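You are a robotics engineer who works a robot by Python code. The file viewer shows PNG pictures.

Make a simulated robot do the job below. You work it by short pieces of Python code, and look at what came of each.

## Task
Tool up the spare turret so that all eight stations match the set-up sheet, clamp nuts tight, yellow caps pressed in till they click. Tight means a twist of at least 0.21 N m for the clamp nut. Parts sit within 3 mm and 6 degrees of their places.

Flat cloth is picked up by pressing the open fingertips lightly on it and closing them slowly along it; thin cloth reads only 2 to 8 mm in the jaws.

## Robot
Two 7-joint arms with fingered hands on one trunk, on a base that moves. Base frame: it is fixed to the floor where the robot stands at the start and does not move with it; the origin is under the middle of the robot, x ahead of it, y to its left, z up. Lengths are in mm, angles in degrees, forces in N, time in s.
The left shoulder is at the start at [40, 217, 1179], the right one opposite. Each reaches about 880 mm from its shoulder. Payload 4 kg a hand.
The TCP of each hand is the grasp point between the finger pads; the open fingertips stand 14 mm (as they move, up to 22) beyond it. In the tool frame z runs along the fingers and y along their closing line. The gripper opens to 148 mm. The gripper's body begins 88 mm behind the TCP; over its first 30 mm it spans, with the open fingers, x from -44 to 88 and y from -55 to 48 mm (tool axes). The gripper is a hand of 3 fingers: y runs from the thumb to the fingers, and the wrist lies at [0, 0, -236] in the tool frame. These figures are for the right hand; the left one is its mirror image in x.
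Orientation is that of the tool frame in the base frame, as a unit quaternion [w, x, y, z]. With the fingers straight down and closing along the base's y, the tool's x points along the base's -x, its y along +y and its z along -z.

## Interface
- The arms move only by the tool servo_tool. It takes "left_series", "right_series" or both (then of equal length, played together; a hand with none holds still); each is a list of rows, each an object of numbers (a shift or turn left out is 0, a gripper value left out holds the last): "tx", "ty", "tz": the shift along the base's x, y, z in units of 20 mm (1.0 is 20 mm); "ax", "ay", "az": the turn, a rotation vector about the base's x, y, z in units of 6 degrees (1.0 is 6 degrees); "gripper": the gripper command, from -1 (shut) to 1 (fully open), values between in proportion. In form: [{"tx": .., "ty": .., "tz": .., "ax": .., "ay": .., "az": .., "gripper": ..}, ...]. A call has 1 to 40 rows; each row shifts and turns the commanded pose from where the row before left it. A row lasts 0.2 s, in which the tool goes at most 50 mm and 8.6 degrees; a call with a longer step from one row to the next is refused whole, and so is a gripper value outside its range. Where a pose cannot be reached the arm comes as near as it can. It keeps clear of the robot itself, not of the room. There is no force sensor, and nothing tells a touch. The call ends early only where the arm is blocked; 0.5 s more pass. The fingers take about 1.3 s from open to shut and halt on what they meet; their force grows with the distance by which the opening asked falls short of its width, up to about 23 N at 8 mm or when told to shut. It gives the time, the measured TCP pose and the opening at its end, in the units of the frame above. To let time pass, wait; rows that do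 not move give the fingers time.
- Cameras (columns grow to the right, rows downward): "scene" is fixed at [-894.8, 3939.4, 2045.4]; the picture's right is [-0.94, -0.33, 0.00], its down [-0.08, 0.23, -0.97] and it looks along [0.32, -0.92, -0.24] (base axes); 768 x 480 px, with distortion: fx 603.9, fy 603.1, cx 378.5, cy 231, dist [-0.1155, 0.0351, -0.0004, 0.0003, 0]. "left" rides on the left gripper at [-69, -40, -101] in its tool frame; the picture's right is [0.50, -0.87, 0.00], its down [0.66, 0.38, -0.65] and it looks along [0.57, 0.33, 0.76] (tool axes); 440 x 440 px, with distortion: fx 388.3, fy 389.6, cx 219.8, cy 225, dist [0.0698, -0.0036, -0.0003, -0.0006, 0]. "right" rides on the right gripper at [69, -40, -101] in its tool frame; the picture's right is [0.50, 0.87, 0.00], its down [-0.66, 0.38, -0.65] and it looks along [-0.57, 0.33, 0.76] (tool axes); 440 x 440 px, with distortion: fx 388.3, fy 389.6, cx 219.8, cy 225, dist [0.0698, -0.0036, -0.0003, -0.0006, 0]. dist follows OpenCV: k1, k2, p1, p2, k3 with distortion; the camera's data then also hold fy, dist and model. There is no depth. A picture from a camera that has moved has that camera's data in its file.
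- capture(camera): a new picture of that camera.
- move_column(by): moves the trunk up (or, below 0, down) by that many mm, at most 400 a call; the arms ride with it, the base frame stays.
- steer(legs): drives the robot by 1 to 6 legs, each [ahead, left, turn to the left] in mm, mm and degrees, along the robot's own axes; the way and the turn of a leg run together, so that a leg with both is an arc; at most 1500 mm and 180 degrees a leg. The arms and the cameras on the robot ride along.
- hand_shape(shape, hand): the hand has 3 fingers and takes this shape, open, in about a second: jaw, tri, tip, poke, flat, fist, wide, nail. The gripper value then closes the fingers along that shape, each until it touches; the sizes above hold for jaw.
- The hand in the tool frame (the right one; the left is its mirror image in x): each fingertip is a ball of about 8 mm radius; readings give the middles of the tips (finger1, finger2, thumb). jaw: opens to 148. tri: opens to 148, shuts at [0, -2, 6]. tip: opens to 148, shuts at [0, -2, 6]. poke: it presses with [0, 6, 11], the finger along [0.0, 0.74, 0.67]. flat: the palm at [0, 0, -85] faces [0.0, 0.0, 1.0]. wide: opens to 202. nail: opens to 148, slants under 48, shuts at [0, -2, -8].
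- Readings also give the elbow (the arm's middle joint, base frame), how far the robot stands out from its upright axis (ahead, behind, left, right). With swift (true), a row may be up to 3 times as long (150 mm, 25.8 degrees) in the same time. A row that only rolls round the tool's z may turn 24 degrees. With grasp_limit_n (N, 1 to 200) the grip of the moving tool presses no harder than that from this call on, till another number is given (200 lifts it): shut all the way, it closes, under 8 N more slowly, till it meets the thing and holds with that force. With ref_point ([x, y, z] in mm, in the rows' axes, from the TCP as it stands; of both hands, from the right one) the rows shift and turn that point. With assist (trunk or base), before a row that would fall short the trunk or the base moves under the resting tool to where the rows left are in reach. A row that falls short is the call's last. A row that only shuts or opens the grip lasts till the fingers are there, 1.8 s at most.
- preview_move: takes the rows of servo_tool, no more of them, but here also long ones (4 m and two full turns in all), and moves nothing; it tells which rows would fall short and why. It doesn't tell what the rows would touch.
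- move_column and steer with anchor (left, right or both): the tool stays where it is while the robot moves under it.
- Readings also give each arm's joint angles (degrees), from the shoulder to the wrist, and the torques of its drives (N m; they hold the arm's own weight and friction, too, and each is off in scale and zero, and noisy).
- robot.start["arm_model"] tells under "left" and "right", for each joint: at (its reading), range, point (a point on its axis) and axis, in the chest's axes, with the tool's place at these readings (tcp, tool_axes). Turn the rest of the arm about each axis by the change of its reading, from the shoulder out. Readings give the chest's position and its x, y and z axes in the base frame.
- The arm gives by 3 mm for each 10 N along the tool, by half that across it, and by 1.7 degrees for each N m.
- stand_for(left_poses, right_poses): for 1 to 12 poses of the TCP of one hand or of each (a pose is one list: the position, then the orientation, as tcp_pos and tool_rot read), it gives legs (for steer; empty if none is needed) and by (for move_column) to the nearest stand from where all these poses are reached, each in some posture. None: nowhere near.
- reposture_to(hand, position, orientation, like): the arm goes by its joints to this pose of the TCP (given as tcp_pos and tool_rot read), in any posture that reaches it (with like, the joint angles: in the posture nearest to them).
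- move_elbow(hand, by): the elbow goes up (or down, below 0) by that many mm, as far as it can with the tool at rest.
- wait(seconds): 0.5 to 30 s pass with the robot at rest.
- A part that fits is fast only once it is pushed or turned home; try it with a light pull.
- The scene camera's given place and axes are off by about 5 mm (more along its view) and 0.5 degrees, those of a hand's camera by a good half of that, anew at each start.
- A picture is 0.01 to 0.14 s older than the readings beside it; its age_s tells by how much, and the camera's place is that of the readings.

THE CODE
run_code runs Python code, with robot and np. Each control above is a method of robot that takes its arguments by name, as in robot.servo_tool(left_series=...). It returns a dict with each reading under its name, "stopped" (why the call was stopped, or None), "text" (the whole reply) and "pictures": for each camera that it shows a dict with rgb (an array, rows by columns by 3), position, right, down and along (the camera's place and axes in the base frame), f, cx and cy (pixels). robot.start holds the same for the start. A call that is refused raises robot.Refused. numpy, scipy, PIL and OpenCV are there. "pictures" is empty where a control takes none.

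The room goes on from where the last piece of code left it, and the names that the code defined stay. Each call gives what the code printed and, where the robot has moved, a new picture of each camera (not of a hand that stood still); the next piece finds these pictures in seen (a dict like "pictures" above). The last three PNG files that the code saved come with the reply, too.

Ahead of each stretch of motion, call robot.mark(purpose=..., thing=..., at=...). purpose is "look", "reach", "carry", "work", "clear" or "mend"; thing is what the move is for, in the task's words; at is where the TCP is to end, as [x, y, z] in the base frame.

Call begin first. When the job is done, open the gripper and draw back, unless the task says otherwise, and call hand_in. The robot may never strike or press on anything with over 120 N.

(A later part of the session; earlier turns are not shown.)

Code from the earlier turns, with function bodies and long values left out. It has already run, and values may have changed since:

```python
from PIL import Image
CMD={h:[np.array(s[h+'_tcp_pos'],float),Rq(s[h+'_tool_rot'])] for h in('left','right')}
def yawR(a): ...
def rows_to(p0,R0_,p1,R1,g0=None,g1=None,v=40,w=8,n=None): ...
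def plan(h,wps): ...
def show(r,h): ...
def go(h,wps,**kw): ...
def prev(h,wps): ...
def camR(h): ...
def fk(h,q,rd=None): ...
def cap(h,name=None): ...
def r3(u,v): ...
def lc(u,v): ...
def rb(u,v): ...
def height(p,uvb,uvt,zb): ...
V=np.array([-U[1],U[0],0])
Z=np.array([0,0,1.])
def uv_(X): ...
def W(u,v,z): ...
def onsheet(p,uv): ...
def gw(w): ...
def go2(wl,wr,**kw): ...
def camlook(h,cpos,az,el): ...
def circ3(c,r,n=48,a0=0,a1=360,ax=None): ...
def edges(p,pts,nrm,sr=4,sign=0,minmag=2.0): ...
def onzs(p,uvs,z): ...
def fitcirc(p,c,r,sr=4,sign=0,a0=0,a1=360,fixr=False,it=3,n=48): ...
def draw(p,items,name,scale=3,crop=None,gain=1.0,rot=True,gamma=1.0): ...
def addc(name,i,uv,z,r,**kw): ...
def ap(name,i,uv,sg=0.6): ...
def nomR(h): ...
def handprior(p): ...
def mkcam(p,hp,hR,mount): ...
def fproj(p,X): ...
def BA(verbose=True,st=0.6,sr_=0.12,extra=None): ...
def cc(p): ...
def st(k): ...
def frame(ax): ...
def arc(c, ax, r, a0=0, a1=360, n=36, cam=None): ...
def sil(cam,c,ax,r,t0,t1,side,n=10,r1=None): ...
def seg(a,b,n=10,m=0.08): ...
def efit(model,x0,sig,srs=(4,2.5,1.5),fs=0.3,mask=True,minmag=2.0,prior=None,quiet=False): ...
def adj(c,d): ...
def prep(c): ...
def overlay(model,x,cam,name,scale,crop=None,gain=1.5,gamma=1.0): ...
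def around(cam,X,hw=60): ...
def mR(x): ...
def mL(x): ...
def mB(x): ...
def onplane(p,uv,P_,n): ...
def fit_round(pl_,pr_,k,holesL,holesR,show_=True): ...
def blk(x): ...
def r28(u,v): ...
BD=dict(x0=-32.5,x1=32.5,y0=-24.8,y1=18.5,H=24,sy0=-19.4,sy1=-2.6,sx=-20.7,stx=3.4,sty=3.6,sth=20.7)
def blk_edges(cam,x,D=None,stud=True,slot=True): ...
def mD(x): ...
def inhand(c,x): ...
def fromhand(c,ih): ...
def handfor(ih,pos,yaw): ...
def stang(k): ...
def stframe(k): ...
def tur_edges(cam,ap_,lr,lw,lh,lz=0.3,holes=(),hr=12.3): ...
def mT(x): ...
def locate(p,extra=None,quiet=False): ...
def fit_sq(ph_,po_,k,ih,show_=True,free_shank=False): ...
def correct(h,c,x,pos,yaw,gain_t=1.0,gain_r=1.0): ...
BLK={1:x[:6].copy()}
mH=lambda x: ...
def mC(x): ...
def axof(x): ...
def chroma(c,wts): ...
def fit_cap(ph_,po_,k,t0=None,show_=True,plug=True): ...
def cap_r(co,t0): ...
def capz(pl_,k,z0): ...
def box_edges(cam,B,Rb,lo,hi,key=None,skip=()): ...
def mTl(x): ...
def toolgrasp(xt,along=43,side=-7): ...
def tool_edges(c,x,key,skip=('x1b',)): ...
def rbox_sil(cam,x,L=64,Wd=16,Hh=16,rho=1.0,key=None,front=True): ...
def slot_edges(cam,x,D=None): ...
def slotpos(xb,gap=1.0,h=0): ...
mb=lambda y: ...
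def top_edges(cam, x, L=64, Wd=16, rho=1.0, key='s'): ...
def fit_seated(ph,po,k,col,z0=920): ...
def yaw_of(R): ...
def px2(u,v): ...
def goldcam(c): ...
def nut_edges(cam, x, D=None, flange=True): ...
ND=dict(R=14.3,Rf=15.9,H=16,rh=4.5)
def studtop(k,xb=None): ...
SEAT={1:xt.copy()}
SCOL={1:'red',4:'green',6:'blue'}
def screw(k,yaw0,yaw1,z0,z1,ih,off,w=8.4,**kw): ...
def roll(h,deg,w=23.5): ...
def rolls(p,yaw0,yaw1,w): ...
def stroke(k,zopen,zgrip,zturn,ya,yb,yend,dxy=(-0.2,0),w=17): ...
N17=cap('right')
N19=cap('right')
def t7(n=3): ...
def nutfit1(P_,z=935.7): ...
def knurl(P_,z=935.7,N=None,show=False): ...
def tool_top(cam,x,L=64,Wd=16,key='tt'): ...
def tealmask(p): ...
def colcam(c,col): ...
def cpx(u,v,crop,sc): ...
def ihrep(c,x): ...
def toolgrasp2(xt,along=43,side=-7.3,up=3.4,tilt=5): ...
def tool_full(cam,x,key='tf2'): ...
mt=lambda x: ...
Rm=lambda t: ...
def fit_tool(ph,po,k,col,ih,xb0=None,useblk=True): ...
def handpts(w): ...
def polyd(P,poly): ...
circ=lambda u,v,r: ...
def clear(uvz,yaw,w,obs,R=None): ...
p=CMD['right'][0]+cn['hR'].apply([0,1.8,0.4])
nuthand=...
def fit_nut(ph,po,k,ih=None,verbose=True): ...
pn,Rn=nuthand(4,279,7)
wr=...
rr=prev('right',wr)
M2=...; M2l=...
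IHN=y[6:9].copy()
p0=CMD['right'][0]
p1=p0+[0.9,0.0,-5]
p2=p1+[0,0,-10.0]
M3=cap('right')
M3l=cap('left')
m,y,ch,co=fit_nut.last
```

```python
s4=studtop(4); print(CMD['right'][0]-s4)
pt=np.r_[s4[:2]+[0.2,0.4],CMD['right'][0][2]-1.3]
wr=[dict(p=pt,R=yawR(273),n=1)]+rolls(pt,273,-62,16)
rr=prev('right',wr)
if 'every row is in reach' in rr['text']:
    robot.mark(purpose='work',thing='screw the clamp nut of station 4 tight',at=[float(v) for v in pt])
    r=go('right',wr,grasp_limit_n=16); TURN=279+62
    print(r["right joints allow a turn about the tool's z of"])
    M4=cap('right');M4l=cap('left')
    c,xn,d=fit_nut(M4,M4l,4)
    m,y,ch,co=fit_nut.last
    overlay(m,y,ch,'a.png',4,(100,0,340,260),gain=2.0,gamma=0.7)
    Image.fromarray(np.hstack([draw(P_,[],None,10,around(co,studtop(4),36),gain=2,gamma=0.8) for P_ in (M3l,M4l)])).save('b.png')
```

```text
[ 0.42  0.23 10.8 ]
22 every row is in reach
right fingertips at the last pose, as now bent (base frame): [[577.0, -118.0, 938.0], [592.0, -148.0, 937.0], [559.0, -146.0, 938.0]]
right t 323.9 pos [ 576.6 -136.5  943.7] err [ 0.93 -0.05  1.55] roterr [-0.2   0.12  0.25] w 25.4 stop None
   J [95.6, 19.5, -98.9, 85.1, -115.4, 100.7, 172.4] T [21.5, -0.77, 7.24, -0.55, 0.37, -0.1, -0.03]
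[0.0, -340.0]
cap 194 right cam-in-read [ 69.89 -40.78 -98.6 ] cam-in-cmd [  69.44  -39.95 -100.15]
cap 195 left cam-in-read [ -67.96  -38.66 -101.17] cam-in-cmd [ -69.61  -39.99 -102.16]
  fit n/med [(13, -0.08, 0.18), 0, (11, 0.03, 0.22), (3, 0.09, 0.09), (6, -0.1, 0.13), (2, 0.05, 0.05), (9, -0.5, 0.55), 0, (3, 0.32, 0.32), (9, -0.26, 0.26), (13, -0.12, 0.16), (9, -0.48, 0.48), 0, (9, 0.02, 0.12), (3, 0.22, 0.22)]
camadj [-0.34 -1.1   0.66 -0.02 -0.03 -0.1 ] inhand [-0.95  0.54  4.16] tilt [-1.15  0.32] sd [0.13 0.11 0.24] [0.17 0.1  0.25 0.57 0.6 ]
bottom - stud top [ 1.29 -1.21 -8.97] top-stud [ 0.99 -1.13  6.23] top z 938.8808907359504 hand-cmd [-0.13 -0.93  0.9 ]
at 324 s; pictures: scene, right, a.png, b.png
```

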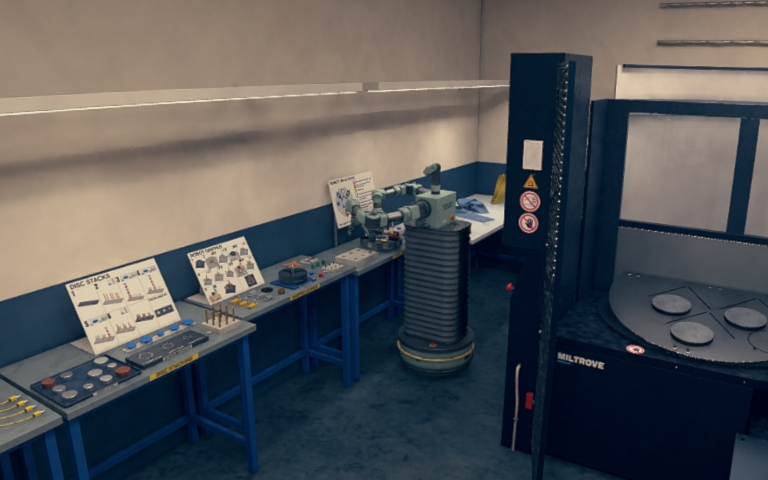

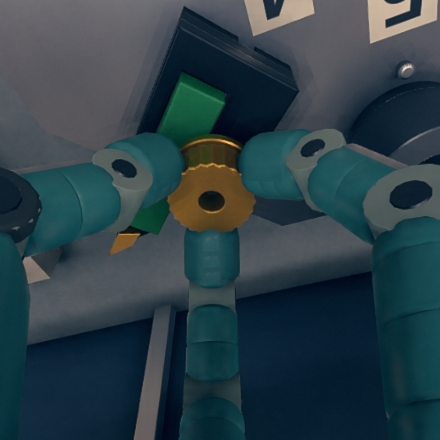

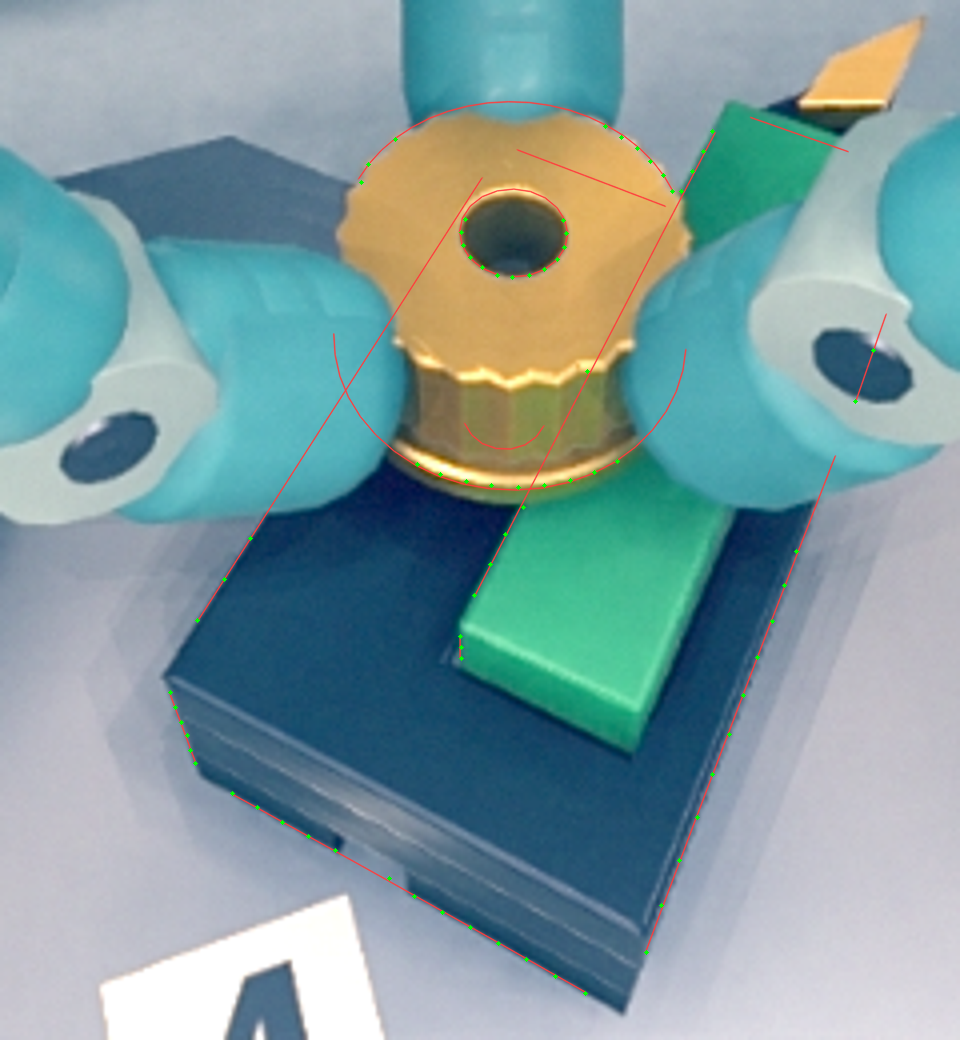

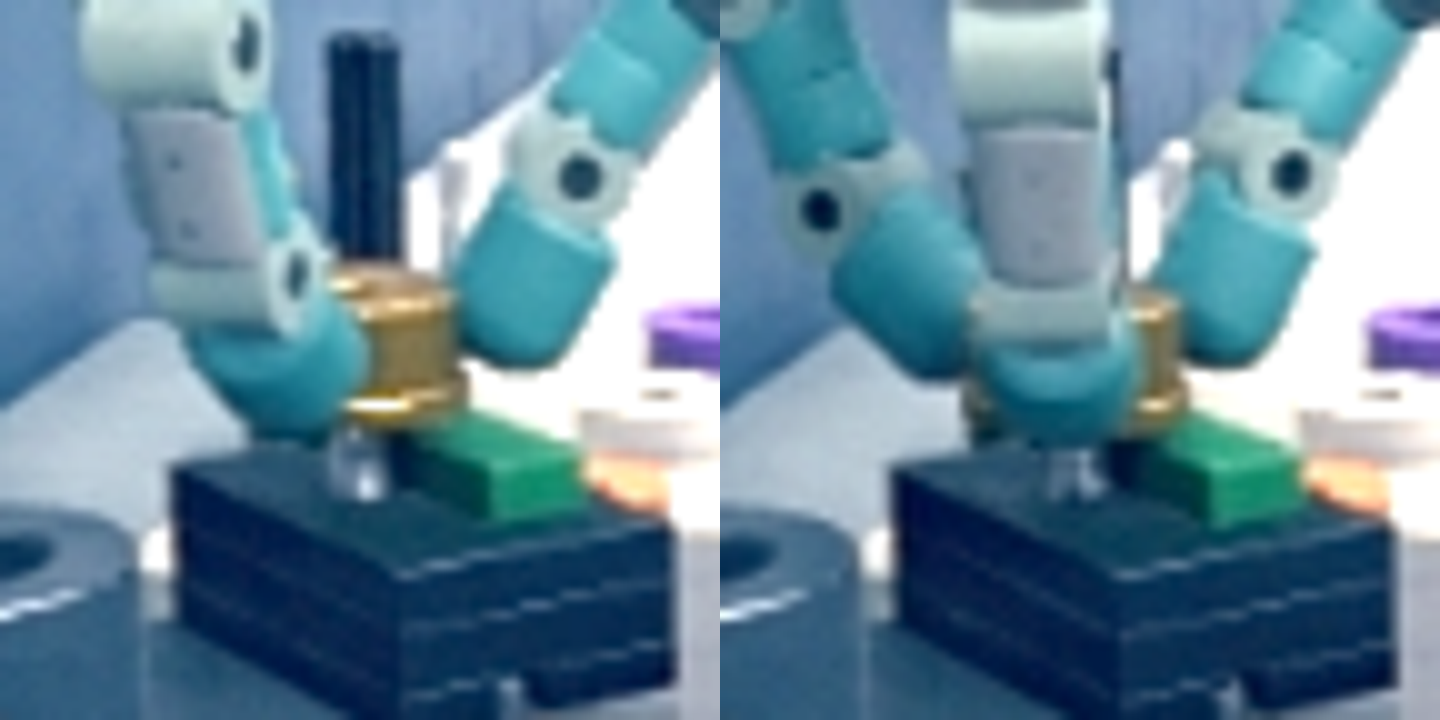

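```python
def stroke2(k,zgrip,zturn,ya,yb,yend,dxy,w=19):
    s=studtop(k)[:2]+dxy; po=np.r_[s,zgrip+0.5];pg=np.r_[s,zgrip];pt=np.r_[s,zturn]
    wr=[dict(p=po,g=gw(39),n=1)]+rolls(po,ya,yb,23.5)+[dict(p=pg,n=1),dict(p=pg,g=-1,n=1),dict(p=pt,R=yawR(yb-8),n=1)]+rolls(pt,yb-8,yend,w)
    r=go('right',wr); print(r['right_fingertips']); return r
r=go('right',[dict(p=CMD['right'][0],g=gw(39),n=1)])
r=stroke2(4,942.7,941.7,-62,279,-56,(0.1,0.4)); TURN+=335
M5=cap('right');M5l=cap('left'); c,xn,d=fit_nut(M5,M5l,4,verbose=False)
if 21<r['right_gripper_width']<28 and abs(r['right_joint torques'][6])<0.12 and not r['stopped']:
    go('right',[dict(p=CMD['right'][0],g=gw(39),n=1)])
    r=stroke2(4,941.5,940.5,-56,279,-56,(0.1,0.4)); TURN+=335
    M6=cap('right');M6l=cap('left'); c,xn,d=fit_nut(M6,M6l,4,verbose=False)
    m,y,ch,co=fit_nut.last
    overlay(m,y,ch,'a.png',4,(100,0,340,260),gain=2.0,gamma=0.7)
    Image.fromarray(np.hstack([draw(P_,[],None,10,around(co,studtop(4),36),gain=2,gamma=0.8) for P_ in (M5l,M6l)])).save('b.png')
print(TURN)
```

```text
right t 325.2 pos [ 576.4 -136.1  944.1] err [0.73 0.35 1.95] roterr [-0.18  0.37  0.41] w 39.3 stop None
   J [95.6, 19.5, -98.8, 85.0, -115.3, 100.7, 172.2] T [20.87, -0.2, 5.9, -1.15, 0.14, -0.09, -0.03]
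right t 334.0 pos [ 576.8 -136.7  941.2] err [ 1.23 -0.25 -0.5 ] roterr [-0.4   0.22 -0.1 ] w 22.6 stop None
   J [95.8, 19.4, -99.5, 85.1, -114.8, 100.1, 167.0] T [21.69, -0.2, 7.23, -1.0, 0.12, -0.22, 0.03]
[[16.0, 10.4, 6.0], [-16.2, 9.5, 6.3], [-0.1, -18.6, 5.8]]
cap 196 right cam-in-read [ 69.8  -41.14 -99.68] cam-in-cmd [ 69.36 -39.43 -99.2 ]
cap 197 left cam-in-read [ -67.87  -38.72 -101.26] cam-in-cmd [ -69.55  -39.86 -101.96]
camadj [-0.51 -0.96 -0.68 -0.01  0.    0.04] inhand [-0.63  0.73  3.05] tilt [ 0.17 -0.2 ] sd [0.11 0.1  0.21] [0.2  0.12 0.28 0.66 0.67]
bottom - stud top [  0.95  -0.73 -11.14] top-stud [ 1.   -0.79  4.06] top z 936.7060120548515 hand-cmd [-0.05 -1.06 -1.94]
right t 335.2 pos [ 576.9 -137.7  941.8] err [ 1.33 -1.25  0.1 ] roterr [-0.25  0.26  0.05] w 37.8 stop None
   J [95.9, 19.5, -99.5, 85.2, -114.8, 100.1, 166.9] T [20.54, -0.67, 6.12, -1.37, 0.12, -0.09, -0.03]
right t 344.4 pos [ 576.5 -137.3  940.4] err [ 0.93 -0.85 -0.1 ] roterr [-0.1   0.05 -0.05] w 23.8 stop None
   J [96.6, 19.6, -100.3, 85.6, -113.8, 99.2, 167.5] T [21.74, -1.2, 7.36, -1.7, 0.06, -0.49, 0.03]
[[16.9, 10.0, 5.5], [-18.0, 9.5, 5.5], [0.6, -18.3, 5.1]]
cap 198 right cam-in-read [ 70.01 -41.1  -98.79] cam-in-cmd [ 68.92 -40.57 -98.7 ]
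cap 199 left cam-in-read [ -67.99  -38.79 -101.22] cam-in-cmd [ -69.55  -39.86 -101.96]
camadj [-1.27 -0.64 -0.41 -0.04  0.02  0.3 ] inhand [-0.09  1.37  2.53] tilt [-1.24 -0.15] sd [0.13 0.1  0.21] [0.17 0.11 0.23 0.79 0.75]
bottom - stud top [  0.43  -0.46 -11.49] top-stud [ 0.1  -0.5   3.71] top z 936.3586127889225 hand-cmd [-1.18 -1.59 -1.6 ]
1011
at 344 s; pictures: scene, right, a.png, b.png
```

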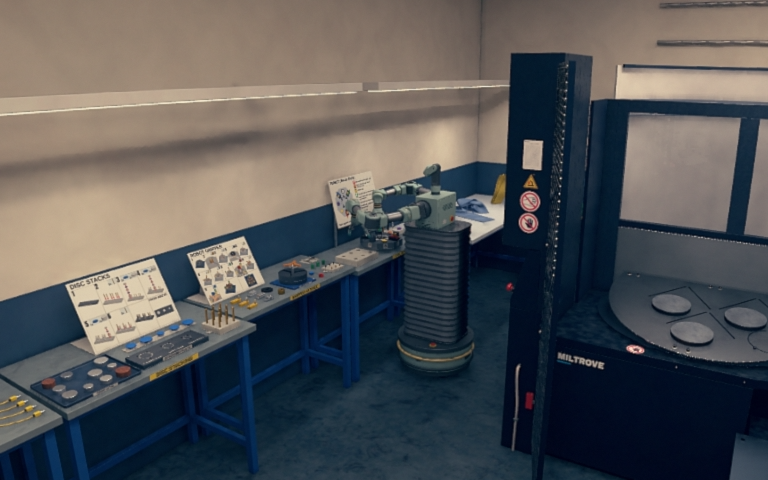

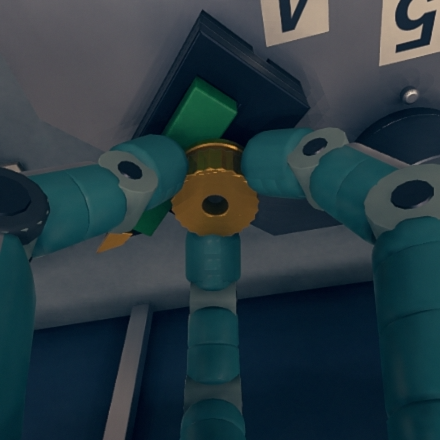

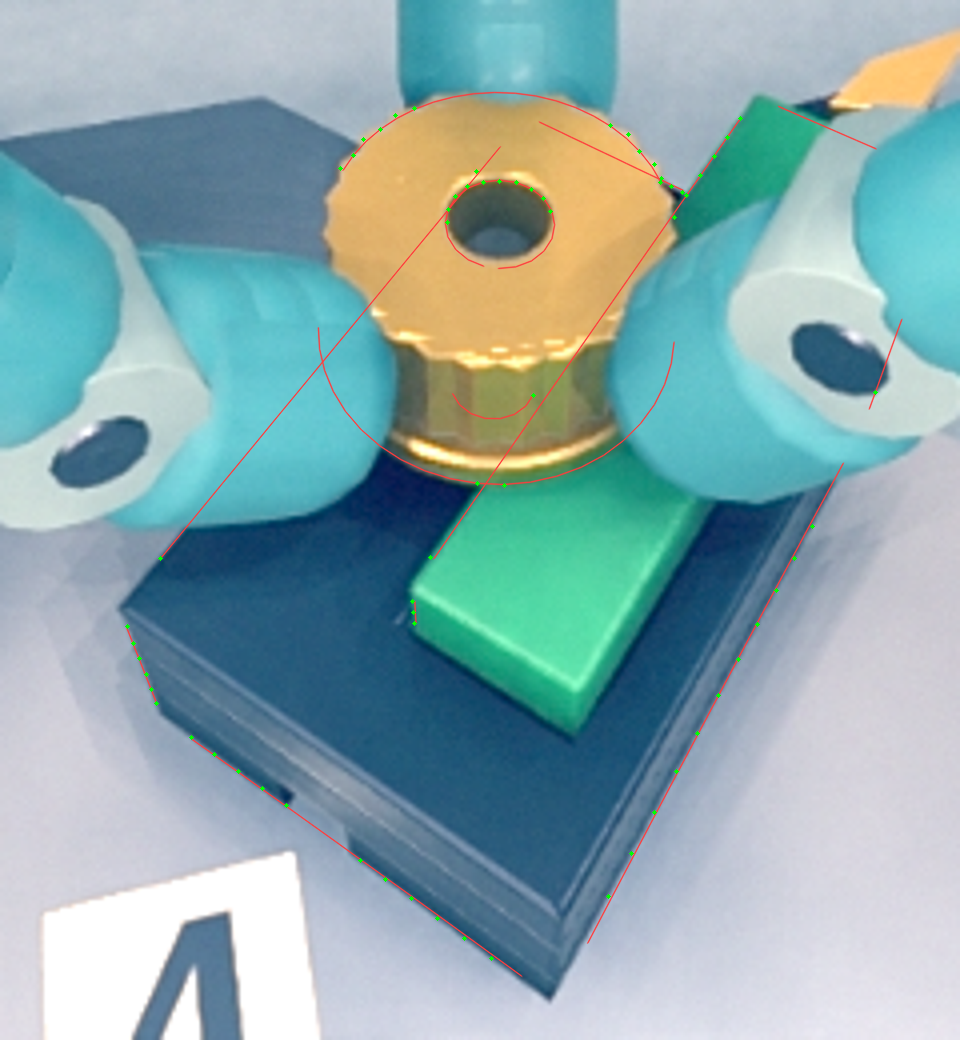

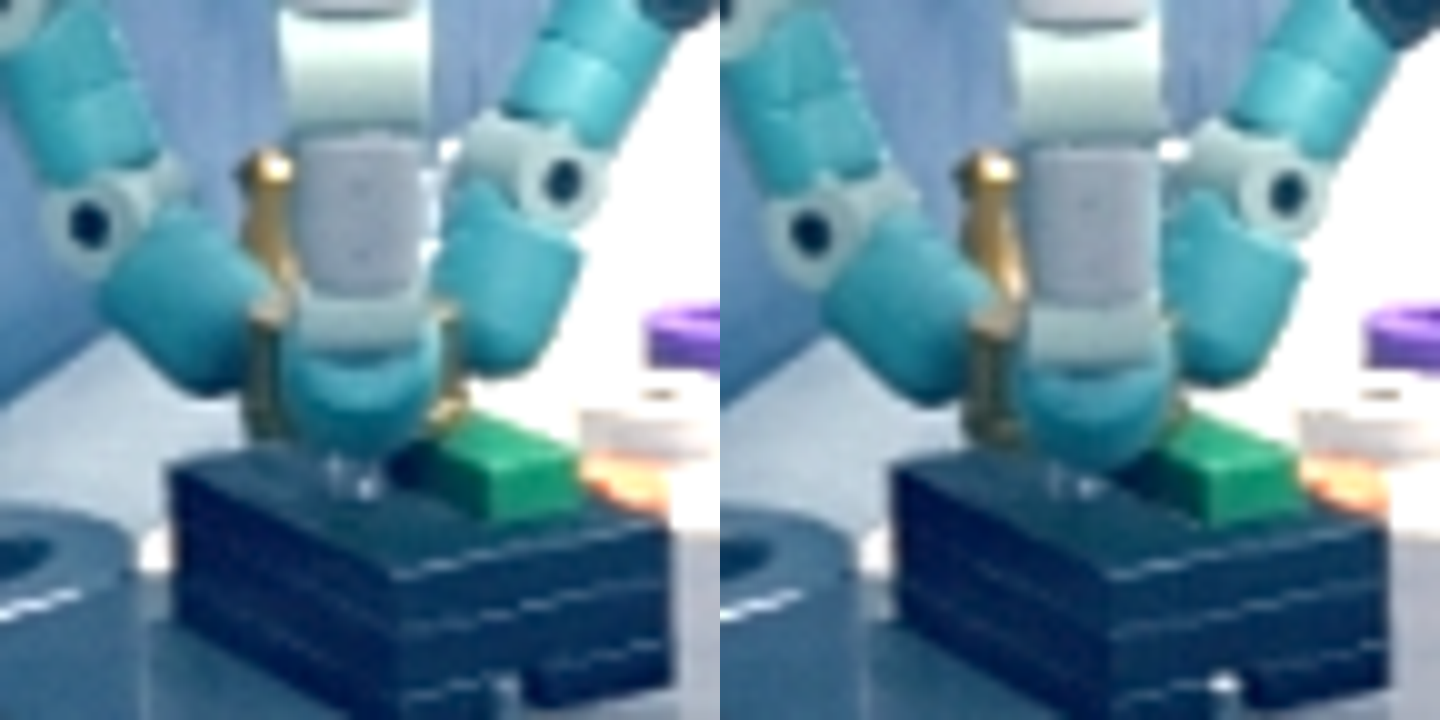

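```python
go('right',[dict(p=CMD['right'][0]+[0,0,.7],g=gw(39),n=1)])
r=stroke2(4,941.0,940.3,-56,279,-56,(0.3,0.6)); TURN+=335
M7=cap('right');M7l=cap('left'); c,xn,d=fit_nut(M7,M7l,4,verbose=False)
m,y,ch,co=fit_nut.last
Image.fromarray(np.hstack([draw(P_,[],None,4,(120,80,300,260),gain=2.2,gamma=0.7) for P_ in (M7,N17)])).save('a.png')
Image.fromarray(np.hstack([draw(P_,[],None,10,around(co,studtop(4),36),gain=2,gamma=0.8) for P_ in (M6l,M7l)])).save('b.png')
print(TURN)
```

```text
right t 345.5 pos [ 575.5 -136.8  941.9] err [-0.07 -0.35  0.7 ] roterr [-0.2   0.11 -0.05] w 38.5 stop None
   J [96.8, 19.6, -100.2, 85.5, -113.7, 99.3, 167.3] T [20.75, 0.23, 5.82, -1.27, 0.16, -0.06, -0.08]
right t 354.8 pos [ 576.  -137.2  940.8] err [ 0.23 -0.95  0.5 ] roterr [ 0.06  0.36 -0.31] w 23.2 stop None
   J [96.3, 19.6, -100.0, 85.2, -113.8, 99.5, 167.2] T [22.63, 0.02, 6.45, -0.91, 0.49, 0.24, -0.08]
[[16.2, 10.2, 4.5], [-18.0, 10.3, 5.3], [-0.4, -17.9, 5.9]]
cap 200 right cam-in-read [ 70.3  -40.53 -99.31] cam-in-cmd [  69.17  -40.04 -100.3 ]
cap 201 left cam-in-read [ -67.92  -38.75 -101.17] cam-in-cmd [ -69.46  -40.15 -101.89]
camadj [-0.52 -0.95 -0.31 -0.04 -0.09  0.32] inhand [-0.38  0.82  3.52] tilt [ 1.13 -0.64] sd [0.12 0.1  0.2 ] [0.2  0.11 0.26 0.61 0.65]
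bottom - stud top [ -0.03  -0.42 -11.8 ] top-stud [ 0.27 -0.59  3.4 ] top z 936.0462982888117 hand-cmd [-0.91 -1.34 -0.73]
1346
at 355 s; pictures: scene, a.png, b.png
```

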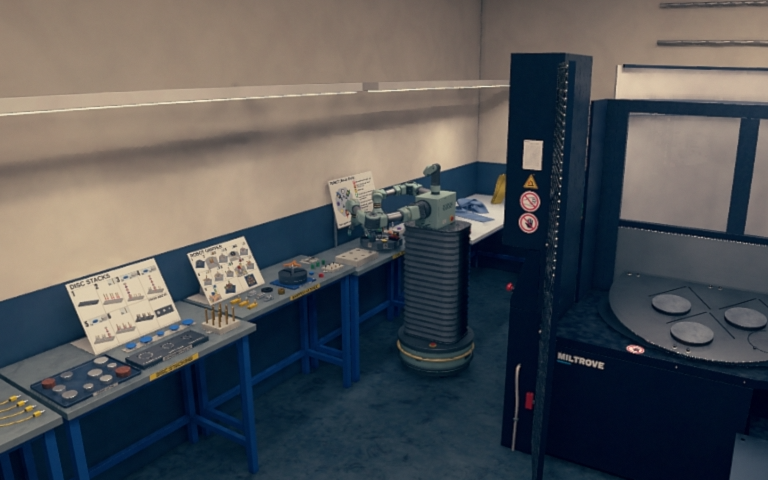

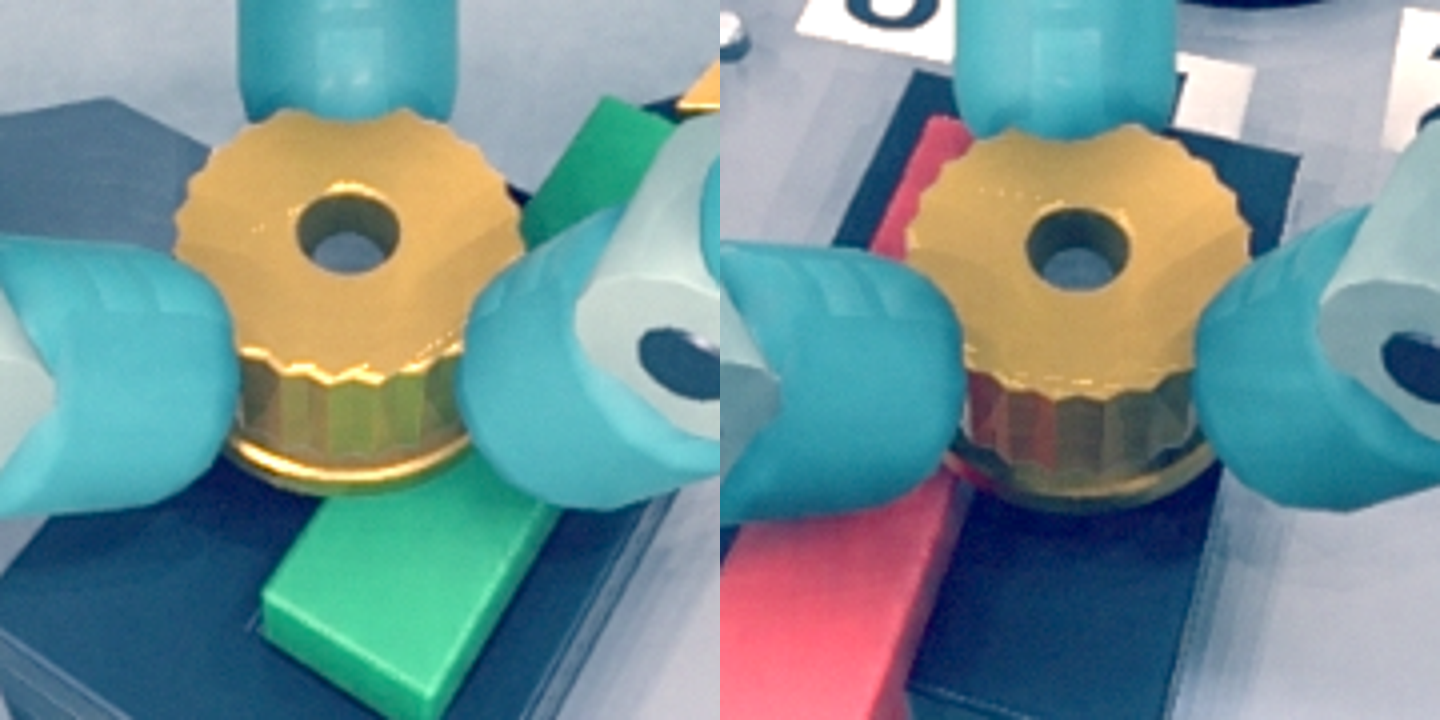

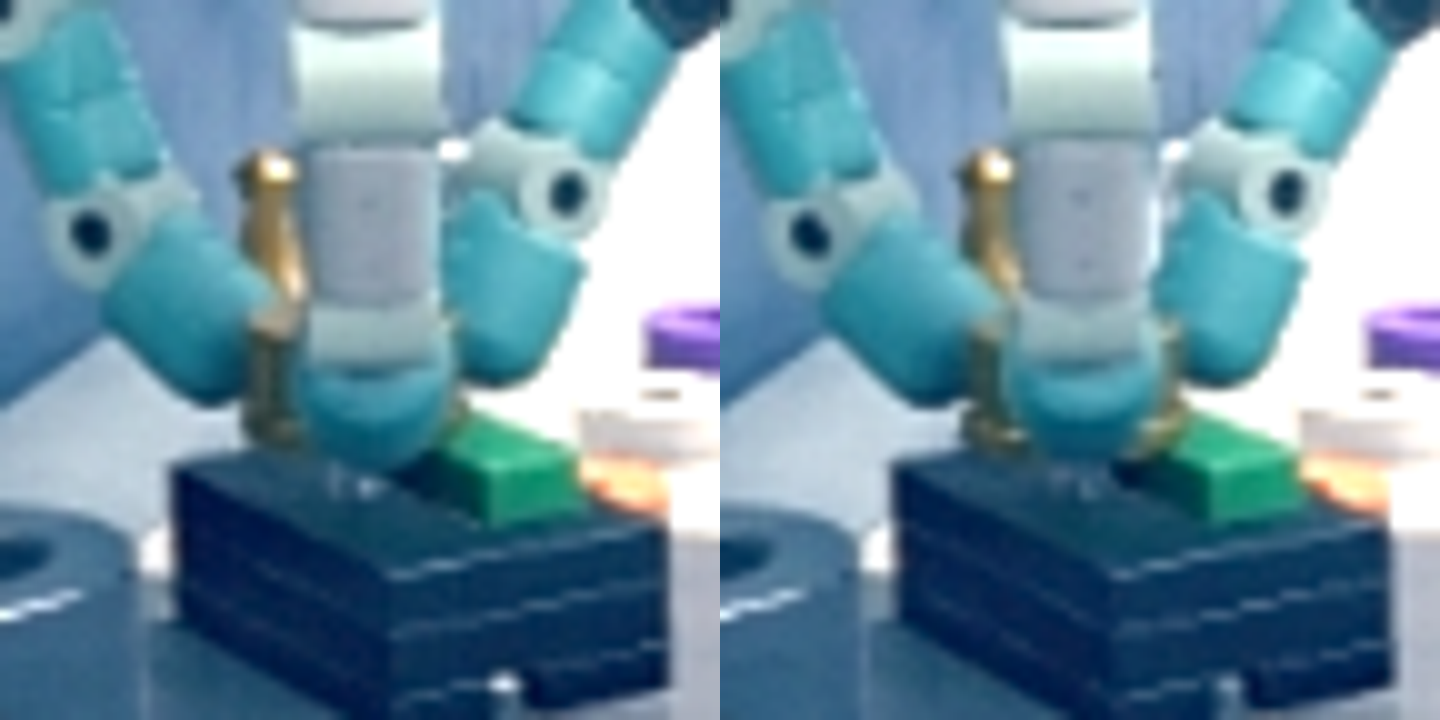

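```python
def defl(r):
    t=np.array(r['right_fingertips']); return round(30-np.degrees(np.arctan2(t[0,1],t[0,0])),1),round(150-np.degrees(np.arctan2(t[1,1],t[1,0])),1)
go('right',[dict(p=CMD['right'][0]+[0,0,.7],g=gw(39),n=1)])
r=stroke2(4,940.3,939.5,-56,185,65,(0.3,0.6),w=14); TURN+=120; print(TURN,defl(r))
M8=cap('right');M8l=cap('left'); c,xn,d=fit_nut(M8,M8l,4,verbose=False)
m,y,ch,co=fit_nut.last
Image.fromarray(np.hstack([draw(P_,[],None,4,(120,80,300,260),gain=2.2,gamma=0.7) for P_ in (M8,N19)])).save('a.png')
Image.fromarray(np.hstack([draw(P_,[],None,10,around(co,studtop(4),36),gain=2,gamma=0.8) for P_ in (M7l,M8l)])).save('b.png')
print(knurl(M8,z=936.,N=24)[0])
```

```text
right t 356.5 pos [ 575.5 -136.6  941.9] err [-0.27 -0.35  0.9 ] roterr [ 0.16  0.3  -0.31] w 39.6 stop None
   J [96.5, 19.7, -99.9, 85.2, -113.7, 99.6, 167.1] T [20.38, -0.97, 5.89, -1.55, 0.17, -0.12, -0.08]
right t 362.5 pos [ 576.2 -136.5  940.6] err [ 0.43 -0.25  1.1 ] roterr [-0.25 -0.03 -0.48] w 23.9 stop None
   J [101.5, 18.3, -108.6, 85.5, -104.8, 90.7, 49.4] T [21.02, -1.06, 6.66, -1.13, 0.66, 0.45, 0.02]
[[16.5, 9.8, 5.1], [-16.2, 9.4, 5.0], [-0.6, -19.0, 6.3]]
1466 (np.float64(-0.7), np.float64(0.1))
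cap 202 right cam-in-read [ 69.5  -38.59 -99.15] cam-in-cmd [  69.48  -38.28 -100.6 ]
cap 203 left cam-in-read [ -67.92  -38.75 -101.17] cam-in-cmd [ -69.22  -40.26 -101.79]
camadj [ 0.53  0.58 -0.73  0.01  0.01  0.08] inhand [0.38 0.64 5.35] tilt [ 0.1  -0.14] sd [0.1  0.13 0.18] [0.21 0.12 0.31 0.61 0.6 ]
bottom - stud top [ -0.14   1.15 -14.11] top-stud [-0.11  1.11  1.09] top z 933.7445146707472 hand-cmd [ 0.32  0.6  -0.41]
{24: (np.float64(6.89), np.float64(2.51))}
at 362 s; pictures: scene, right, a.png, b.png
```

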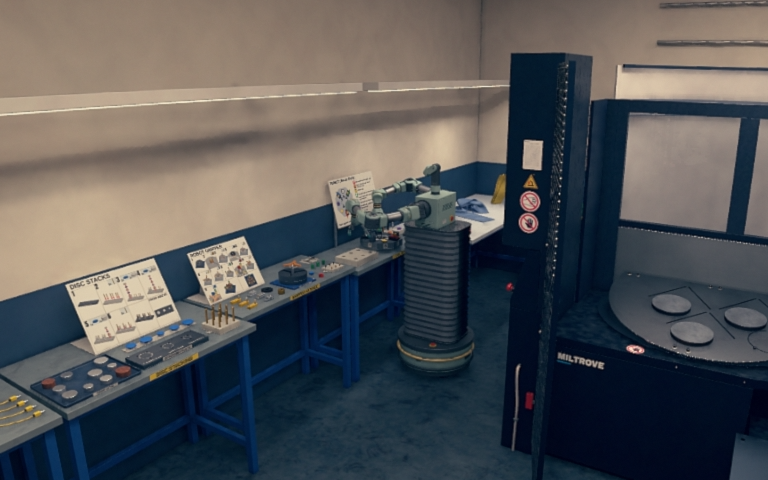

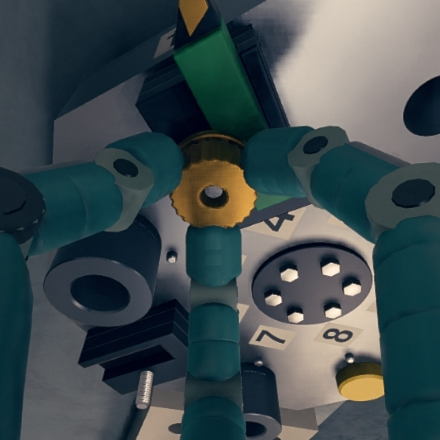

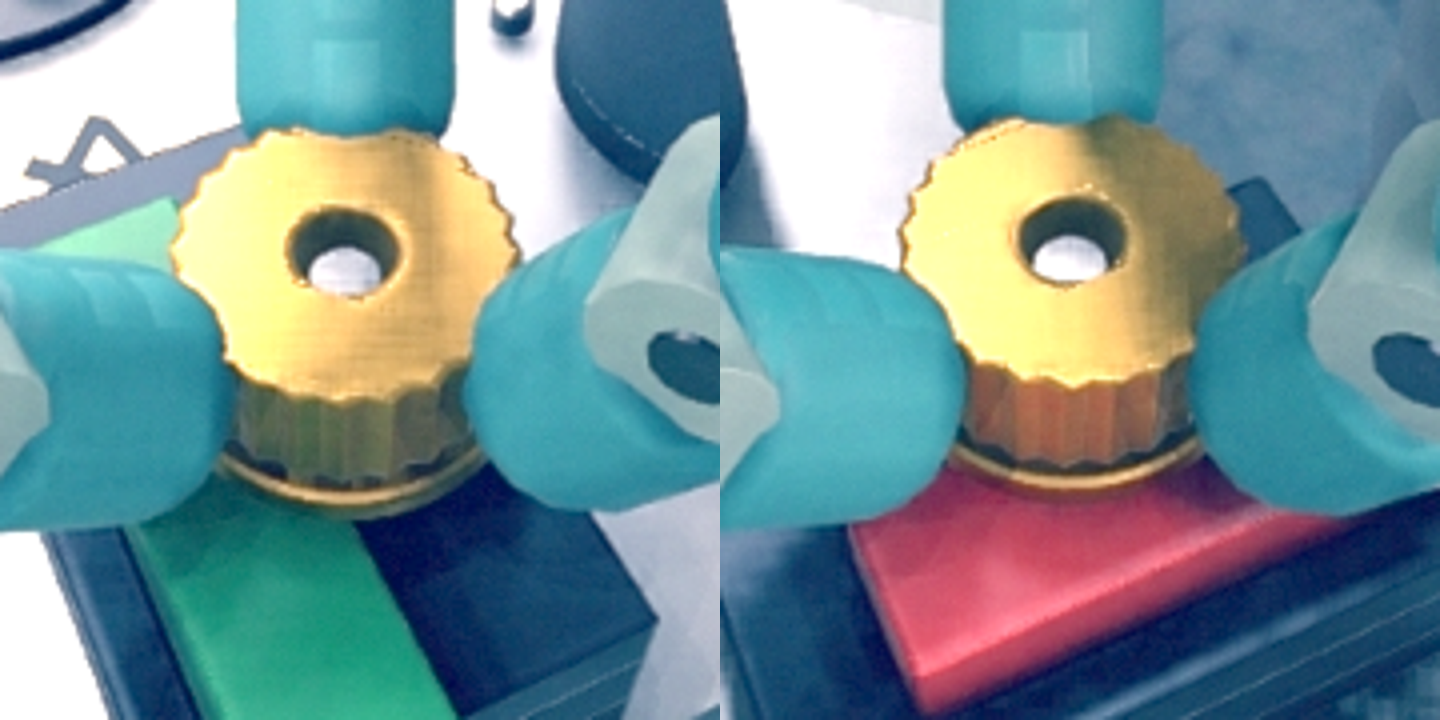

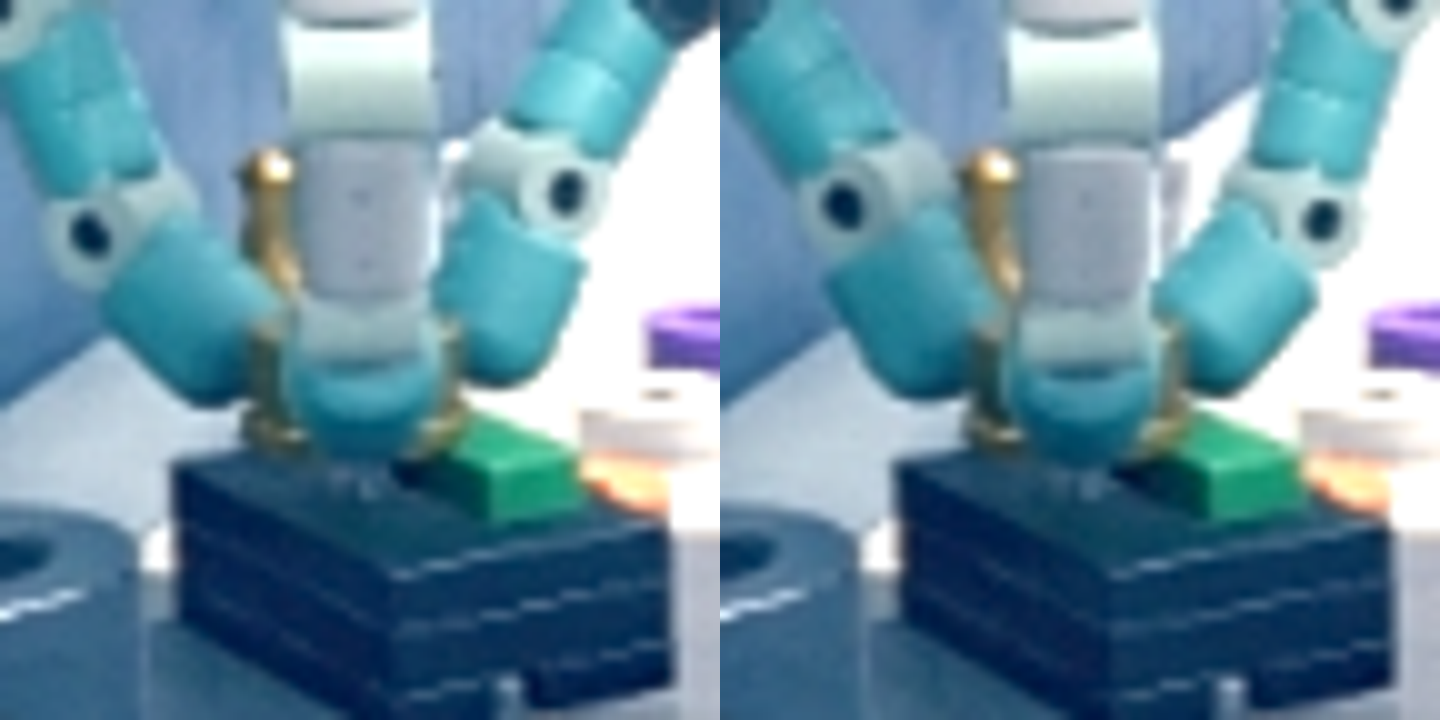

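```python
yw=65; pt=CMD['right'][0]-[0,0,0.5]
for i in range(4):
    r=go('right',[dict(p=pt,R=yawR(yw-7.4),n=1)]+rolls(pt,yw-7.4,yw-22,7.5)); yw-=22; TURN+=22
    P_=cap('right'); print(TURN,'T7',r['right_joint torques'][6],'defl',defl(r),'knurl',knurl(P_,z=936.,N=24)[0])
    if np.mean(defl(r))>4 or r['right_joint torques'][6]>0.11: break
M9=P_;M9l=cap('left')
Image.fromarray(np.hstack([draw(P_,[],None,4,(120,80,300,260),gain=2.2,gamma=0.7) for P_ in (M8,M9)])).save('a.png')
Image.fromarray(np.hstack([draw(P_,[],None,10,around(co,studtop(4),36),gain=2,gamma=0.8) for P_ in (M8l,M9l)])).save('b.png')
```

```text
right t 363.5 pos [ 576.5 -136.7  940.3] err [ 0.73 -0.45  1.3 ] roterr [-0.32 -0.13 -0.18] w 23.9 stop None
   J [101.5, 18.3, -108.6, 85.4, -105.1, 90.9, 71.1] T [19.96, -0.94, 5.62, -1.52, 0.6, 0.42, 0.08]
cap 204 right cam-in-read [ 68.93 -39.55 -99.13] cam-in-cmd [  68.6   -39.59 -100.8 ]
1488 T7 0.08 defl (np.float64(1.9), np.float64(0.1)) knurl {24: (np.float64(8.43), np.float64(12.47))}
right t 364.6 pos [ 576.5 -137.   940.2] err [ 0.73 -0.75  1.2 ] roterr [-0.32 -0.18 -0.02] w 23.9 stop None
   J [100.6, 18.6, -107.2, 85.6, -106.7, 92.3, 92.7] T [19.47, -0.06, 5.57, -0.75, 0.92, 0.8, 0.17]
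cap 205 right cam-in-read [ 68.81 -38.14 -98.52] cam-in-cmd [ 68.5  -38.45 -99.9 ]
1510 T7 0.17 defl (np.float64(8.1), np.float64(5.9)) knurl {24: (np.float64(7.62), np.float64(13.83))}
cap 206 left cam-in-read [ -67.92  -38.75 -101.17] cam-in-cmd [ -69.62  -40.34 -101.92]
at 365 s; pictures: scene, right, a.png, b.png
```

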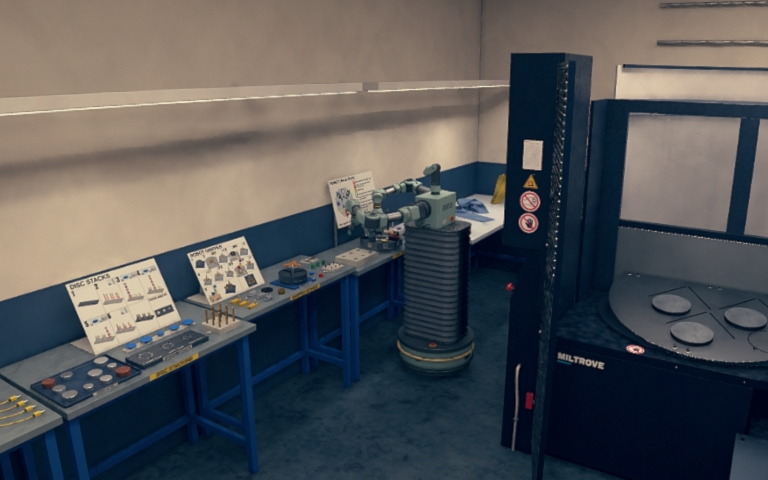

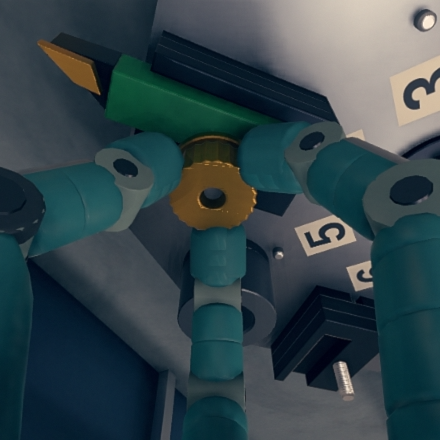

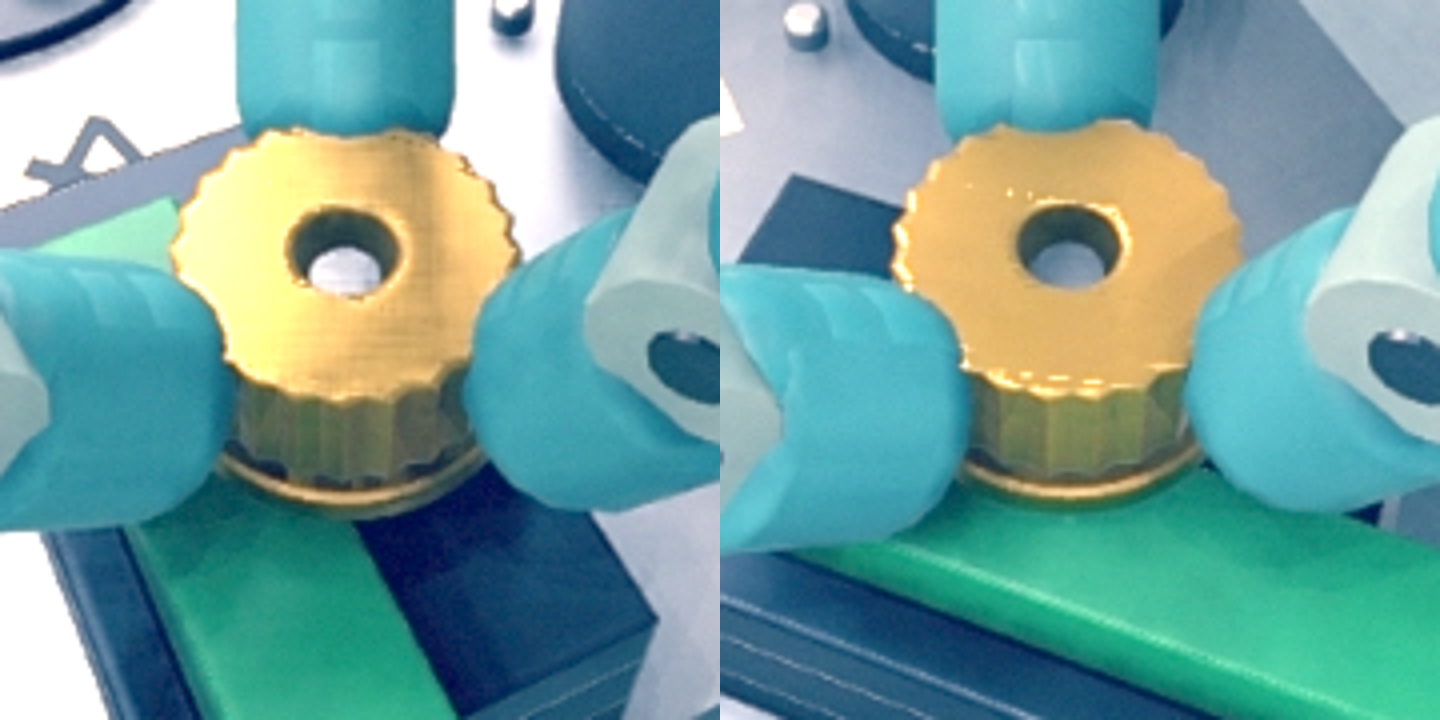

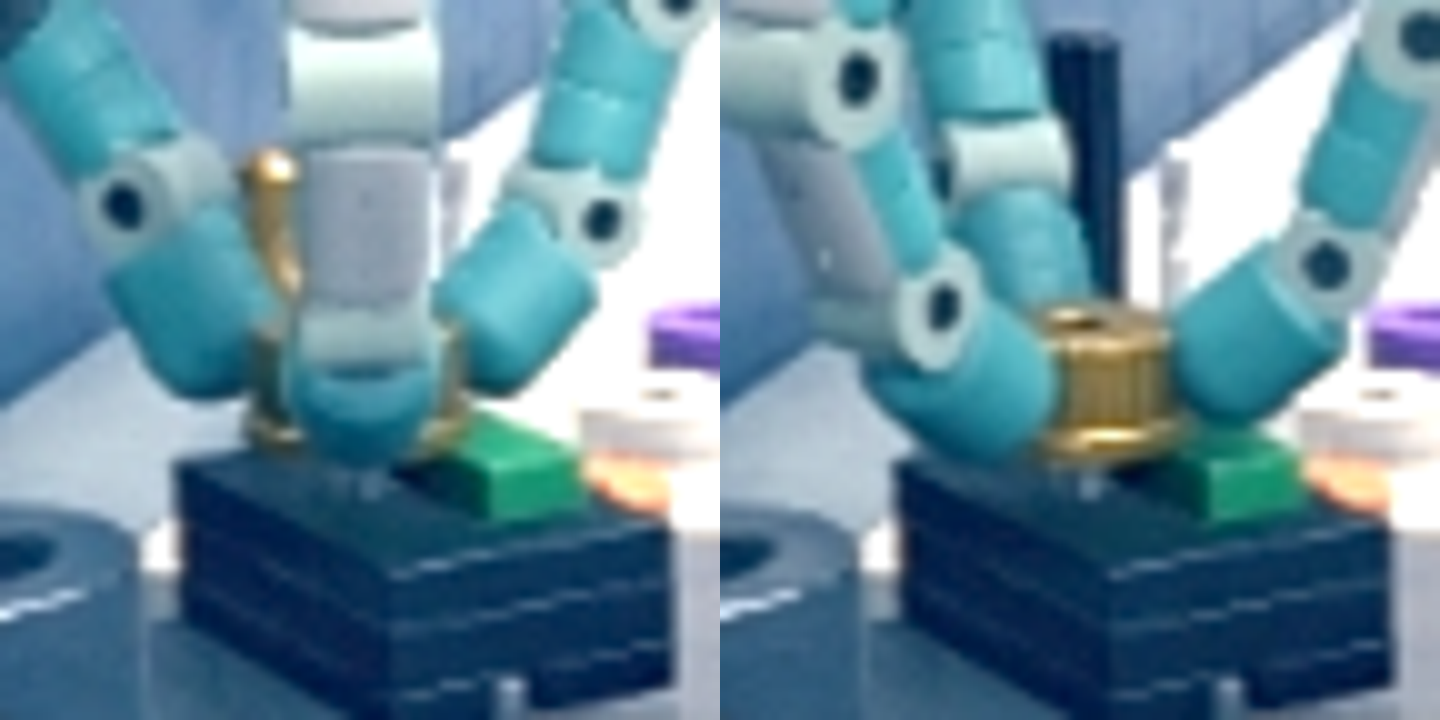

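```python
r=go('right',rolls(pt,yw,yw-28,7),grasp_limit_n=200); yw-=28; TURN+=28
T1=r['right_joint torques'][6]; d1=defl(r); print(r['right_fingertips'])
M10=cap('right')
r=go('right',[dict(p=pt+[0,0,1],R=yawR(yw+5),g=gw(28),n=1),dict(p=pt+[0,0,5],g=gw(40),n=2)],grasp_limit_n=16); yw+=5
M11=cap('right');M11l=cap('left')
print('T7',T1,d1,knurl(M10,z=935.8,N=24)[0],knurl(M11,z=935.8,N=24)[0])
Image.fromarray(np.hstack([draw(P_,[],None,4,(120,80,300,260),gain=2.2,gamma=0.7) for P_ in (M10,M11)])).save('a.png')
Image.fromarray(np.hstack([draw(P_,[],None,10,around(co,studtop(4),36),gain=2,gamma=0.8) for P_ in (M9l,M11l)])).save('b.png')
```

```text
right t 366.0 pos [ 574.6 -136.   940.2] err [-1.17  0.25  1.2 ] roterr [-0.1   0.24 -0.11] w 23.1 stop None
   J [99.2, 19.0, -104.9, 85.6, -108.7, 94.6, 120.0] T [21.68, -0.33, 6.95, -2.69, -0.03, -0.51, 0.2]
[[15.0, 4.4, 3.7], [-16.4, 12.0, 5.4], [-0.6, -19.0, 6.3]]
cap 207 right cam-in-read [ 70.53 -39.81 -99.54] cam-in-cmd [  71.41  -39.34 -101.1 ]
right t 367.2 pos [ 574.9 -136.1  945. ] err [-0.87  0.15  1.  ] roterr [-0.11  0.35 -0.41] w 40.6 stop None
   J [100.0, 18.8, -105.1, 85.2, -107.9, 94.8, 114.8] T [21.29, 0.05, 5.81, -1.37, 0.13, -0.09, 0.0]
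cap 208 right cam-in-read [ 68.96 -40.62 -99.51] cam-in-cmd [  69.52  -39.8  -101.  ]
cap 209 left cam-in-read [ -67.87  -38.72 -101.26] cam-in-cmd [ -69.58  -39.98 -102.02]
T7 0.2 (np.float64(13.7), np.float64(6.2)) {24: (np.float64(8.51), np.float64(12.29))} {24: (np.float64(8.77), np.float64(12.48))}
at 367 s; pictures: scene, right, a.png, b.png
```

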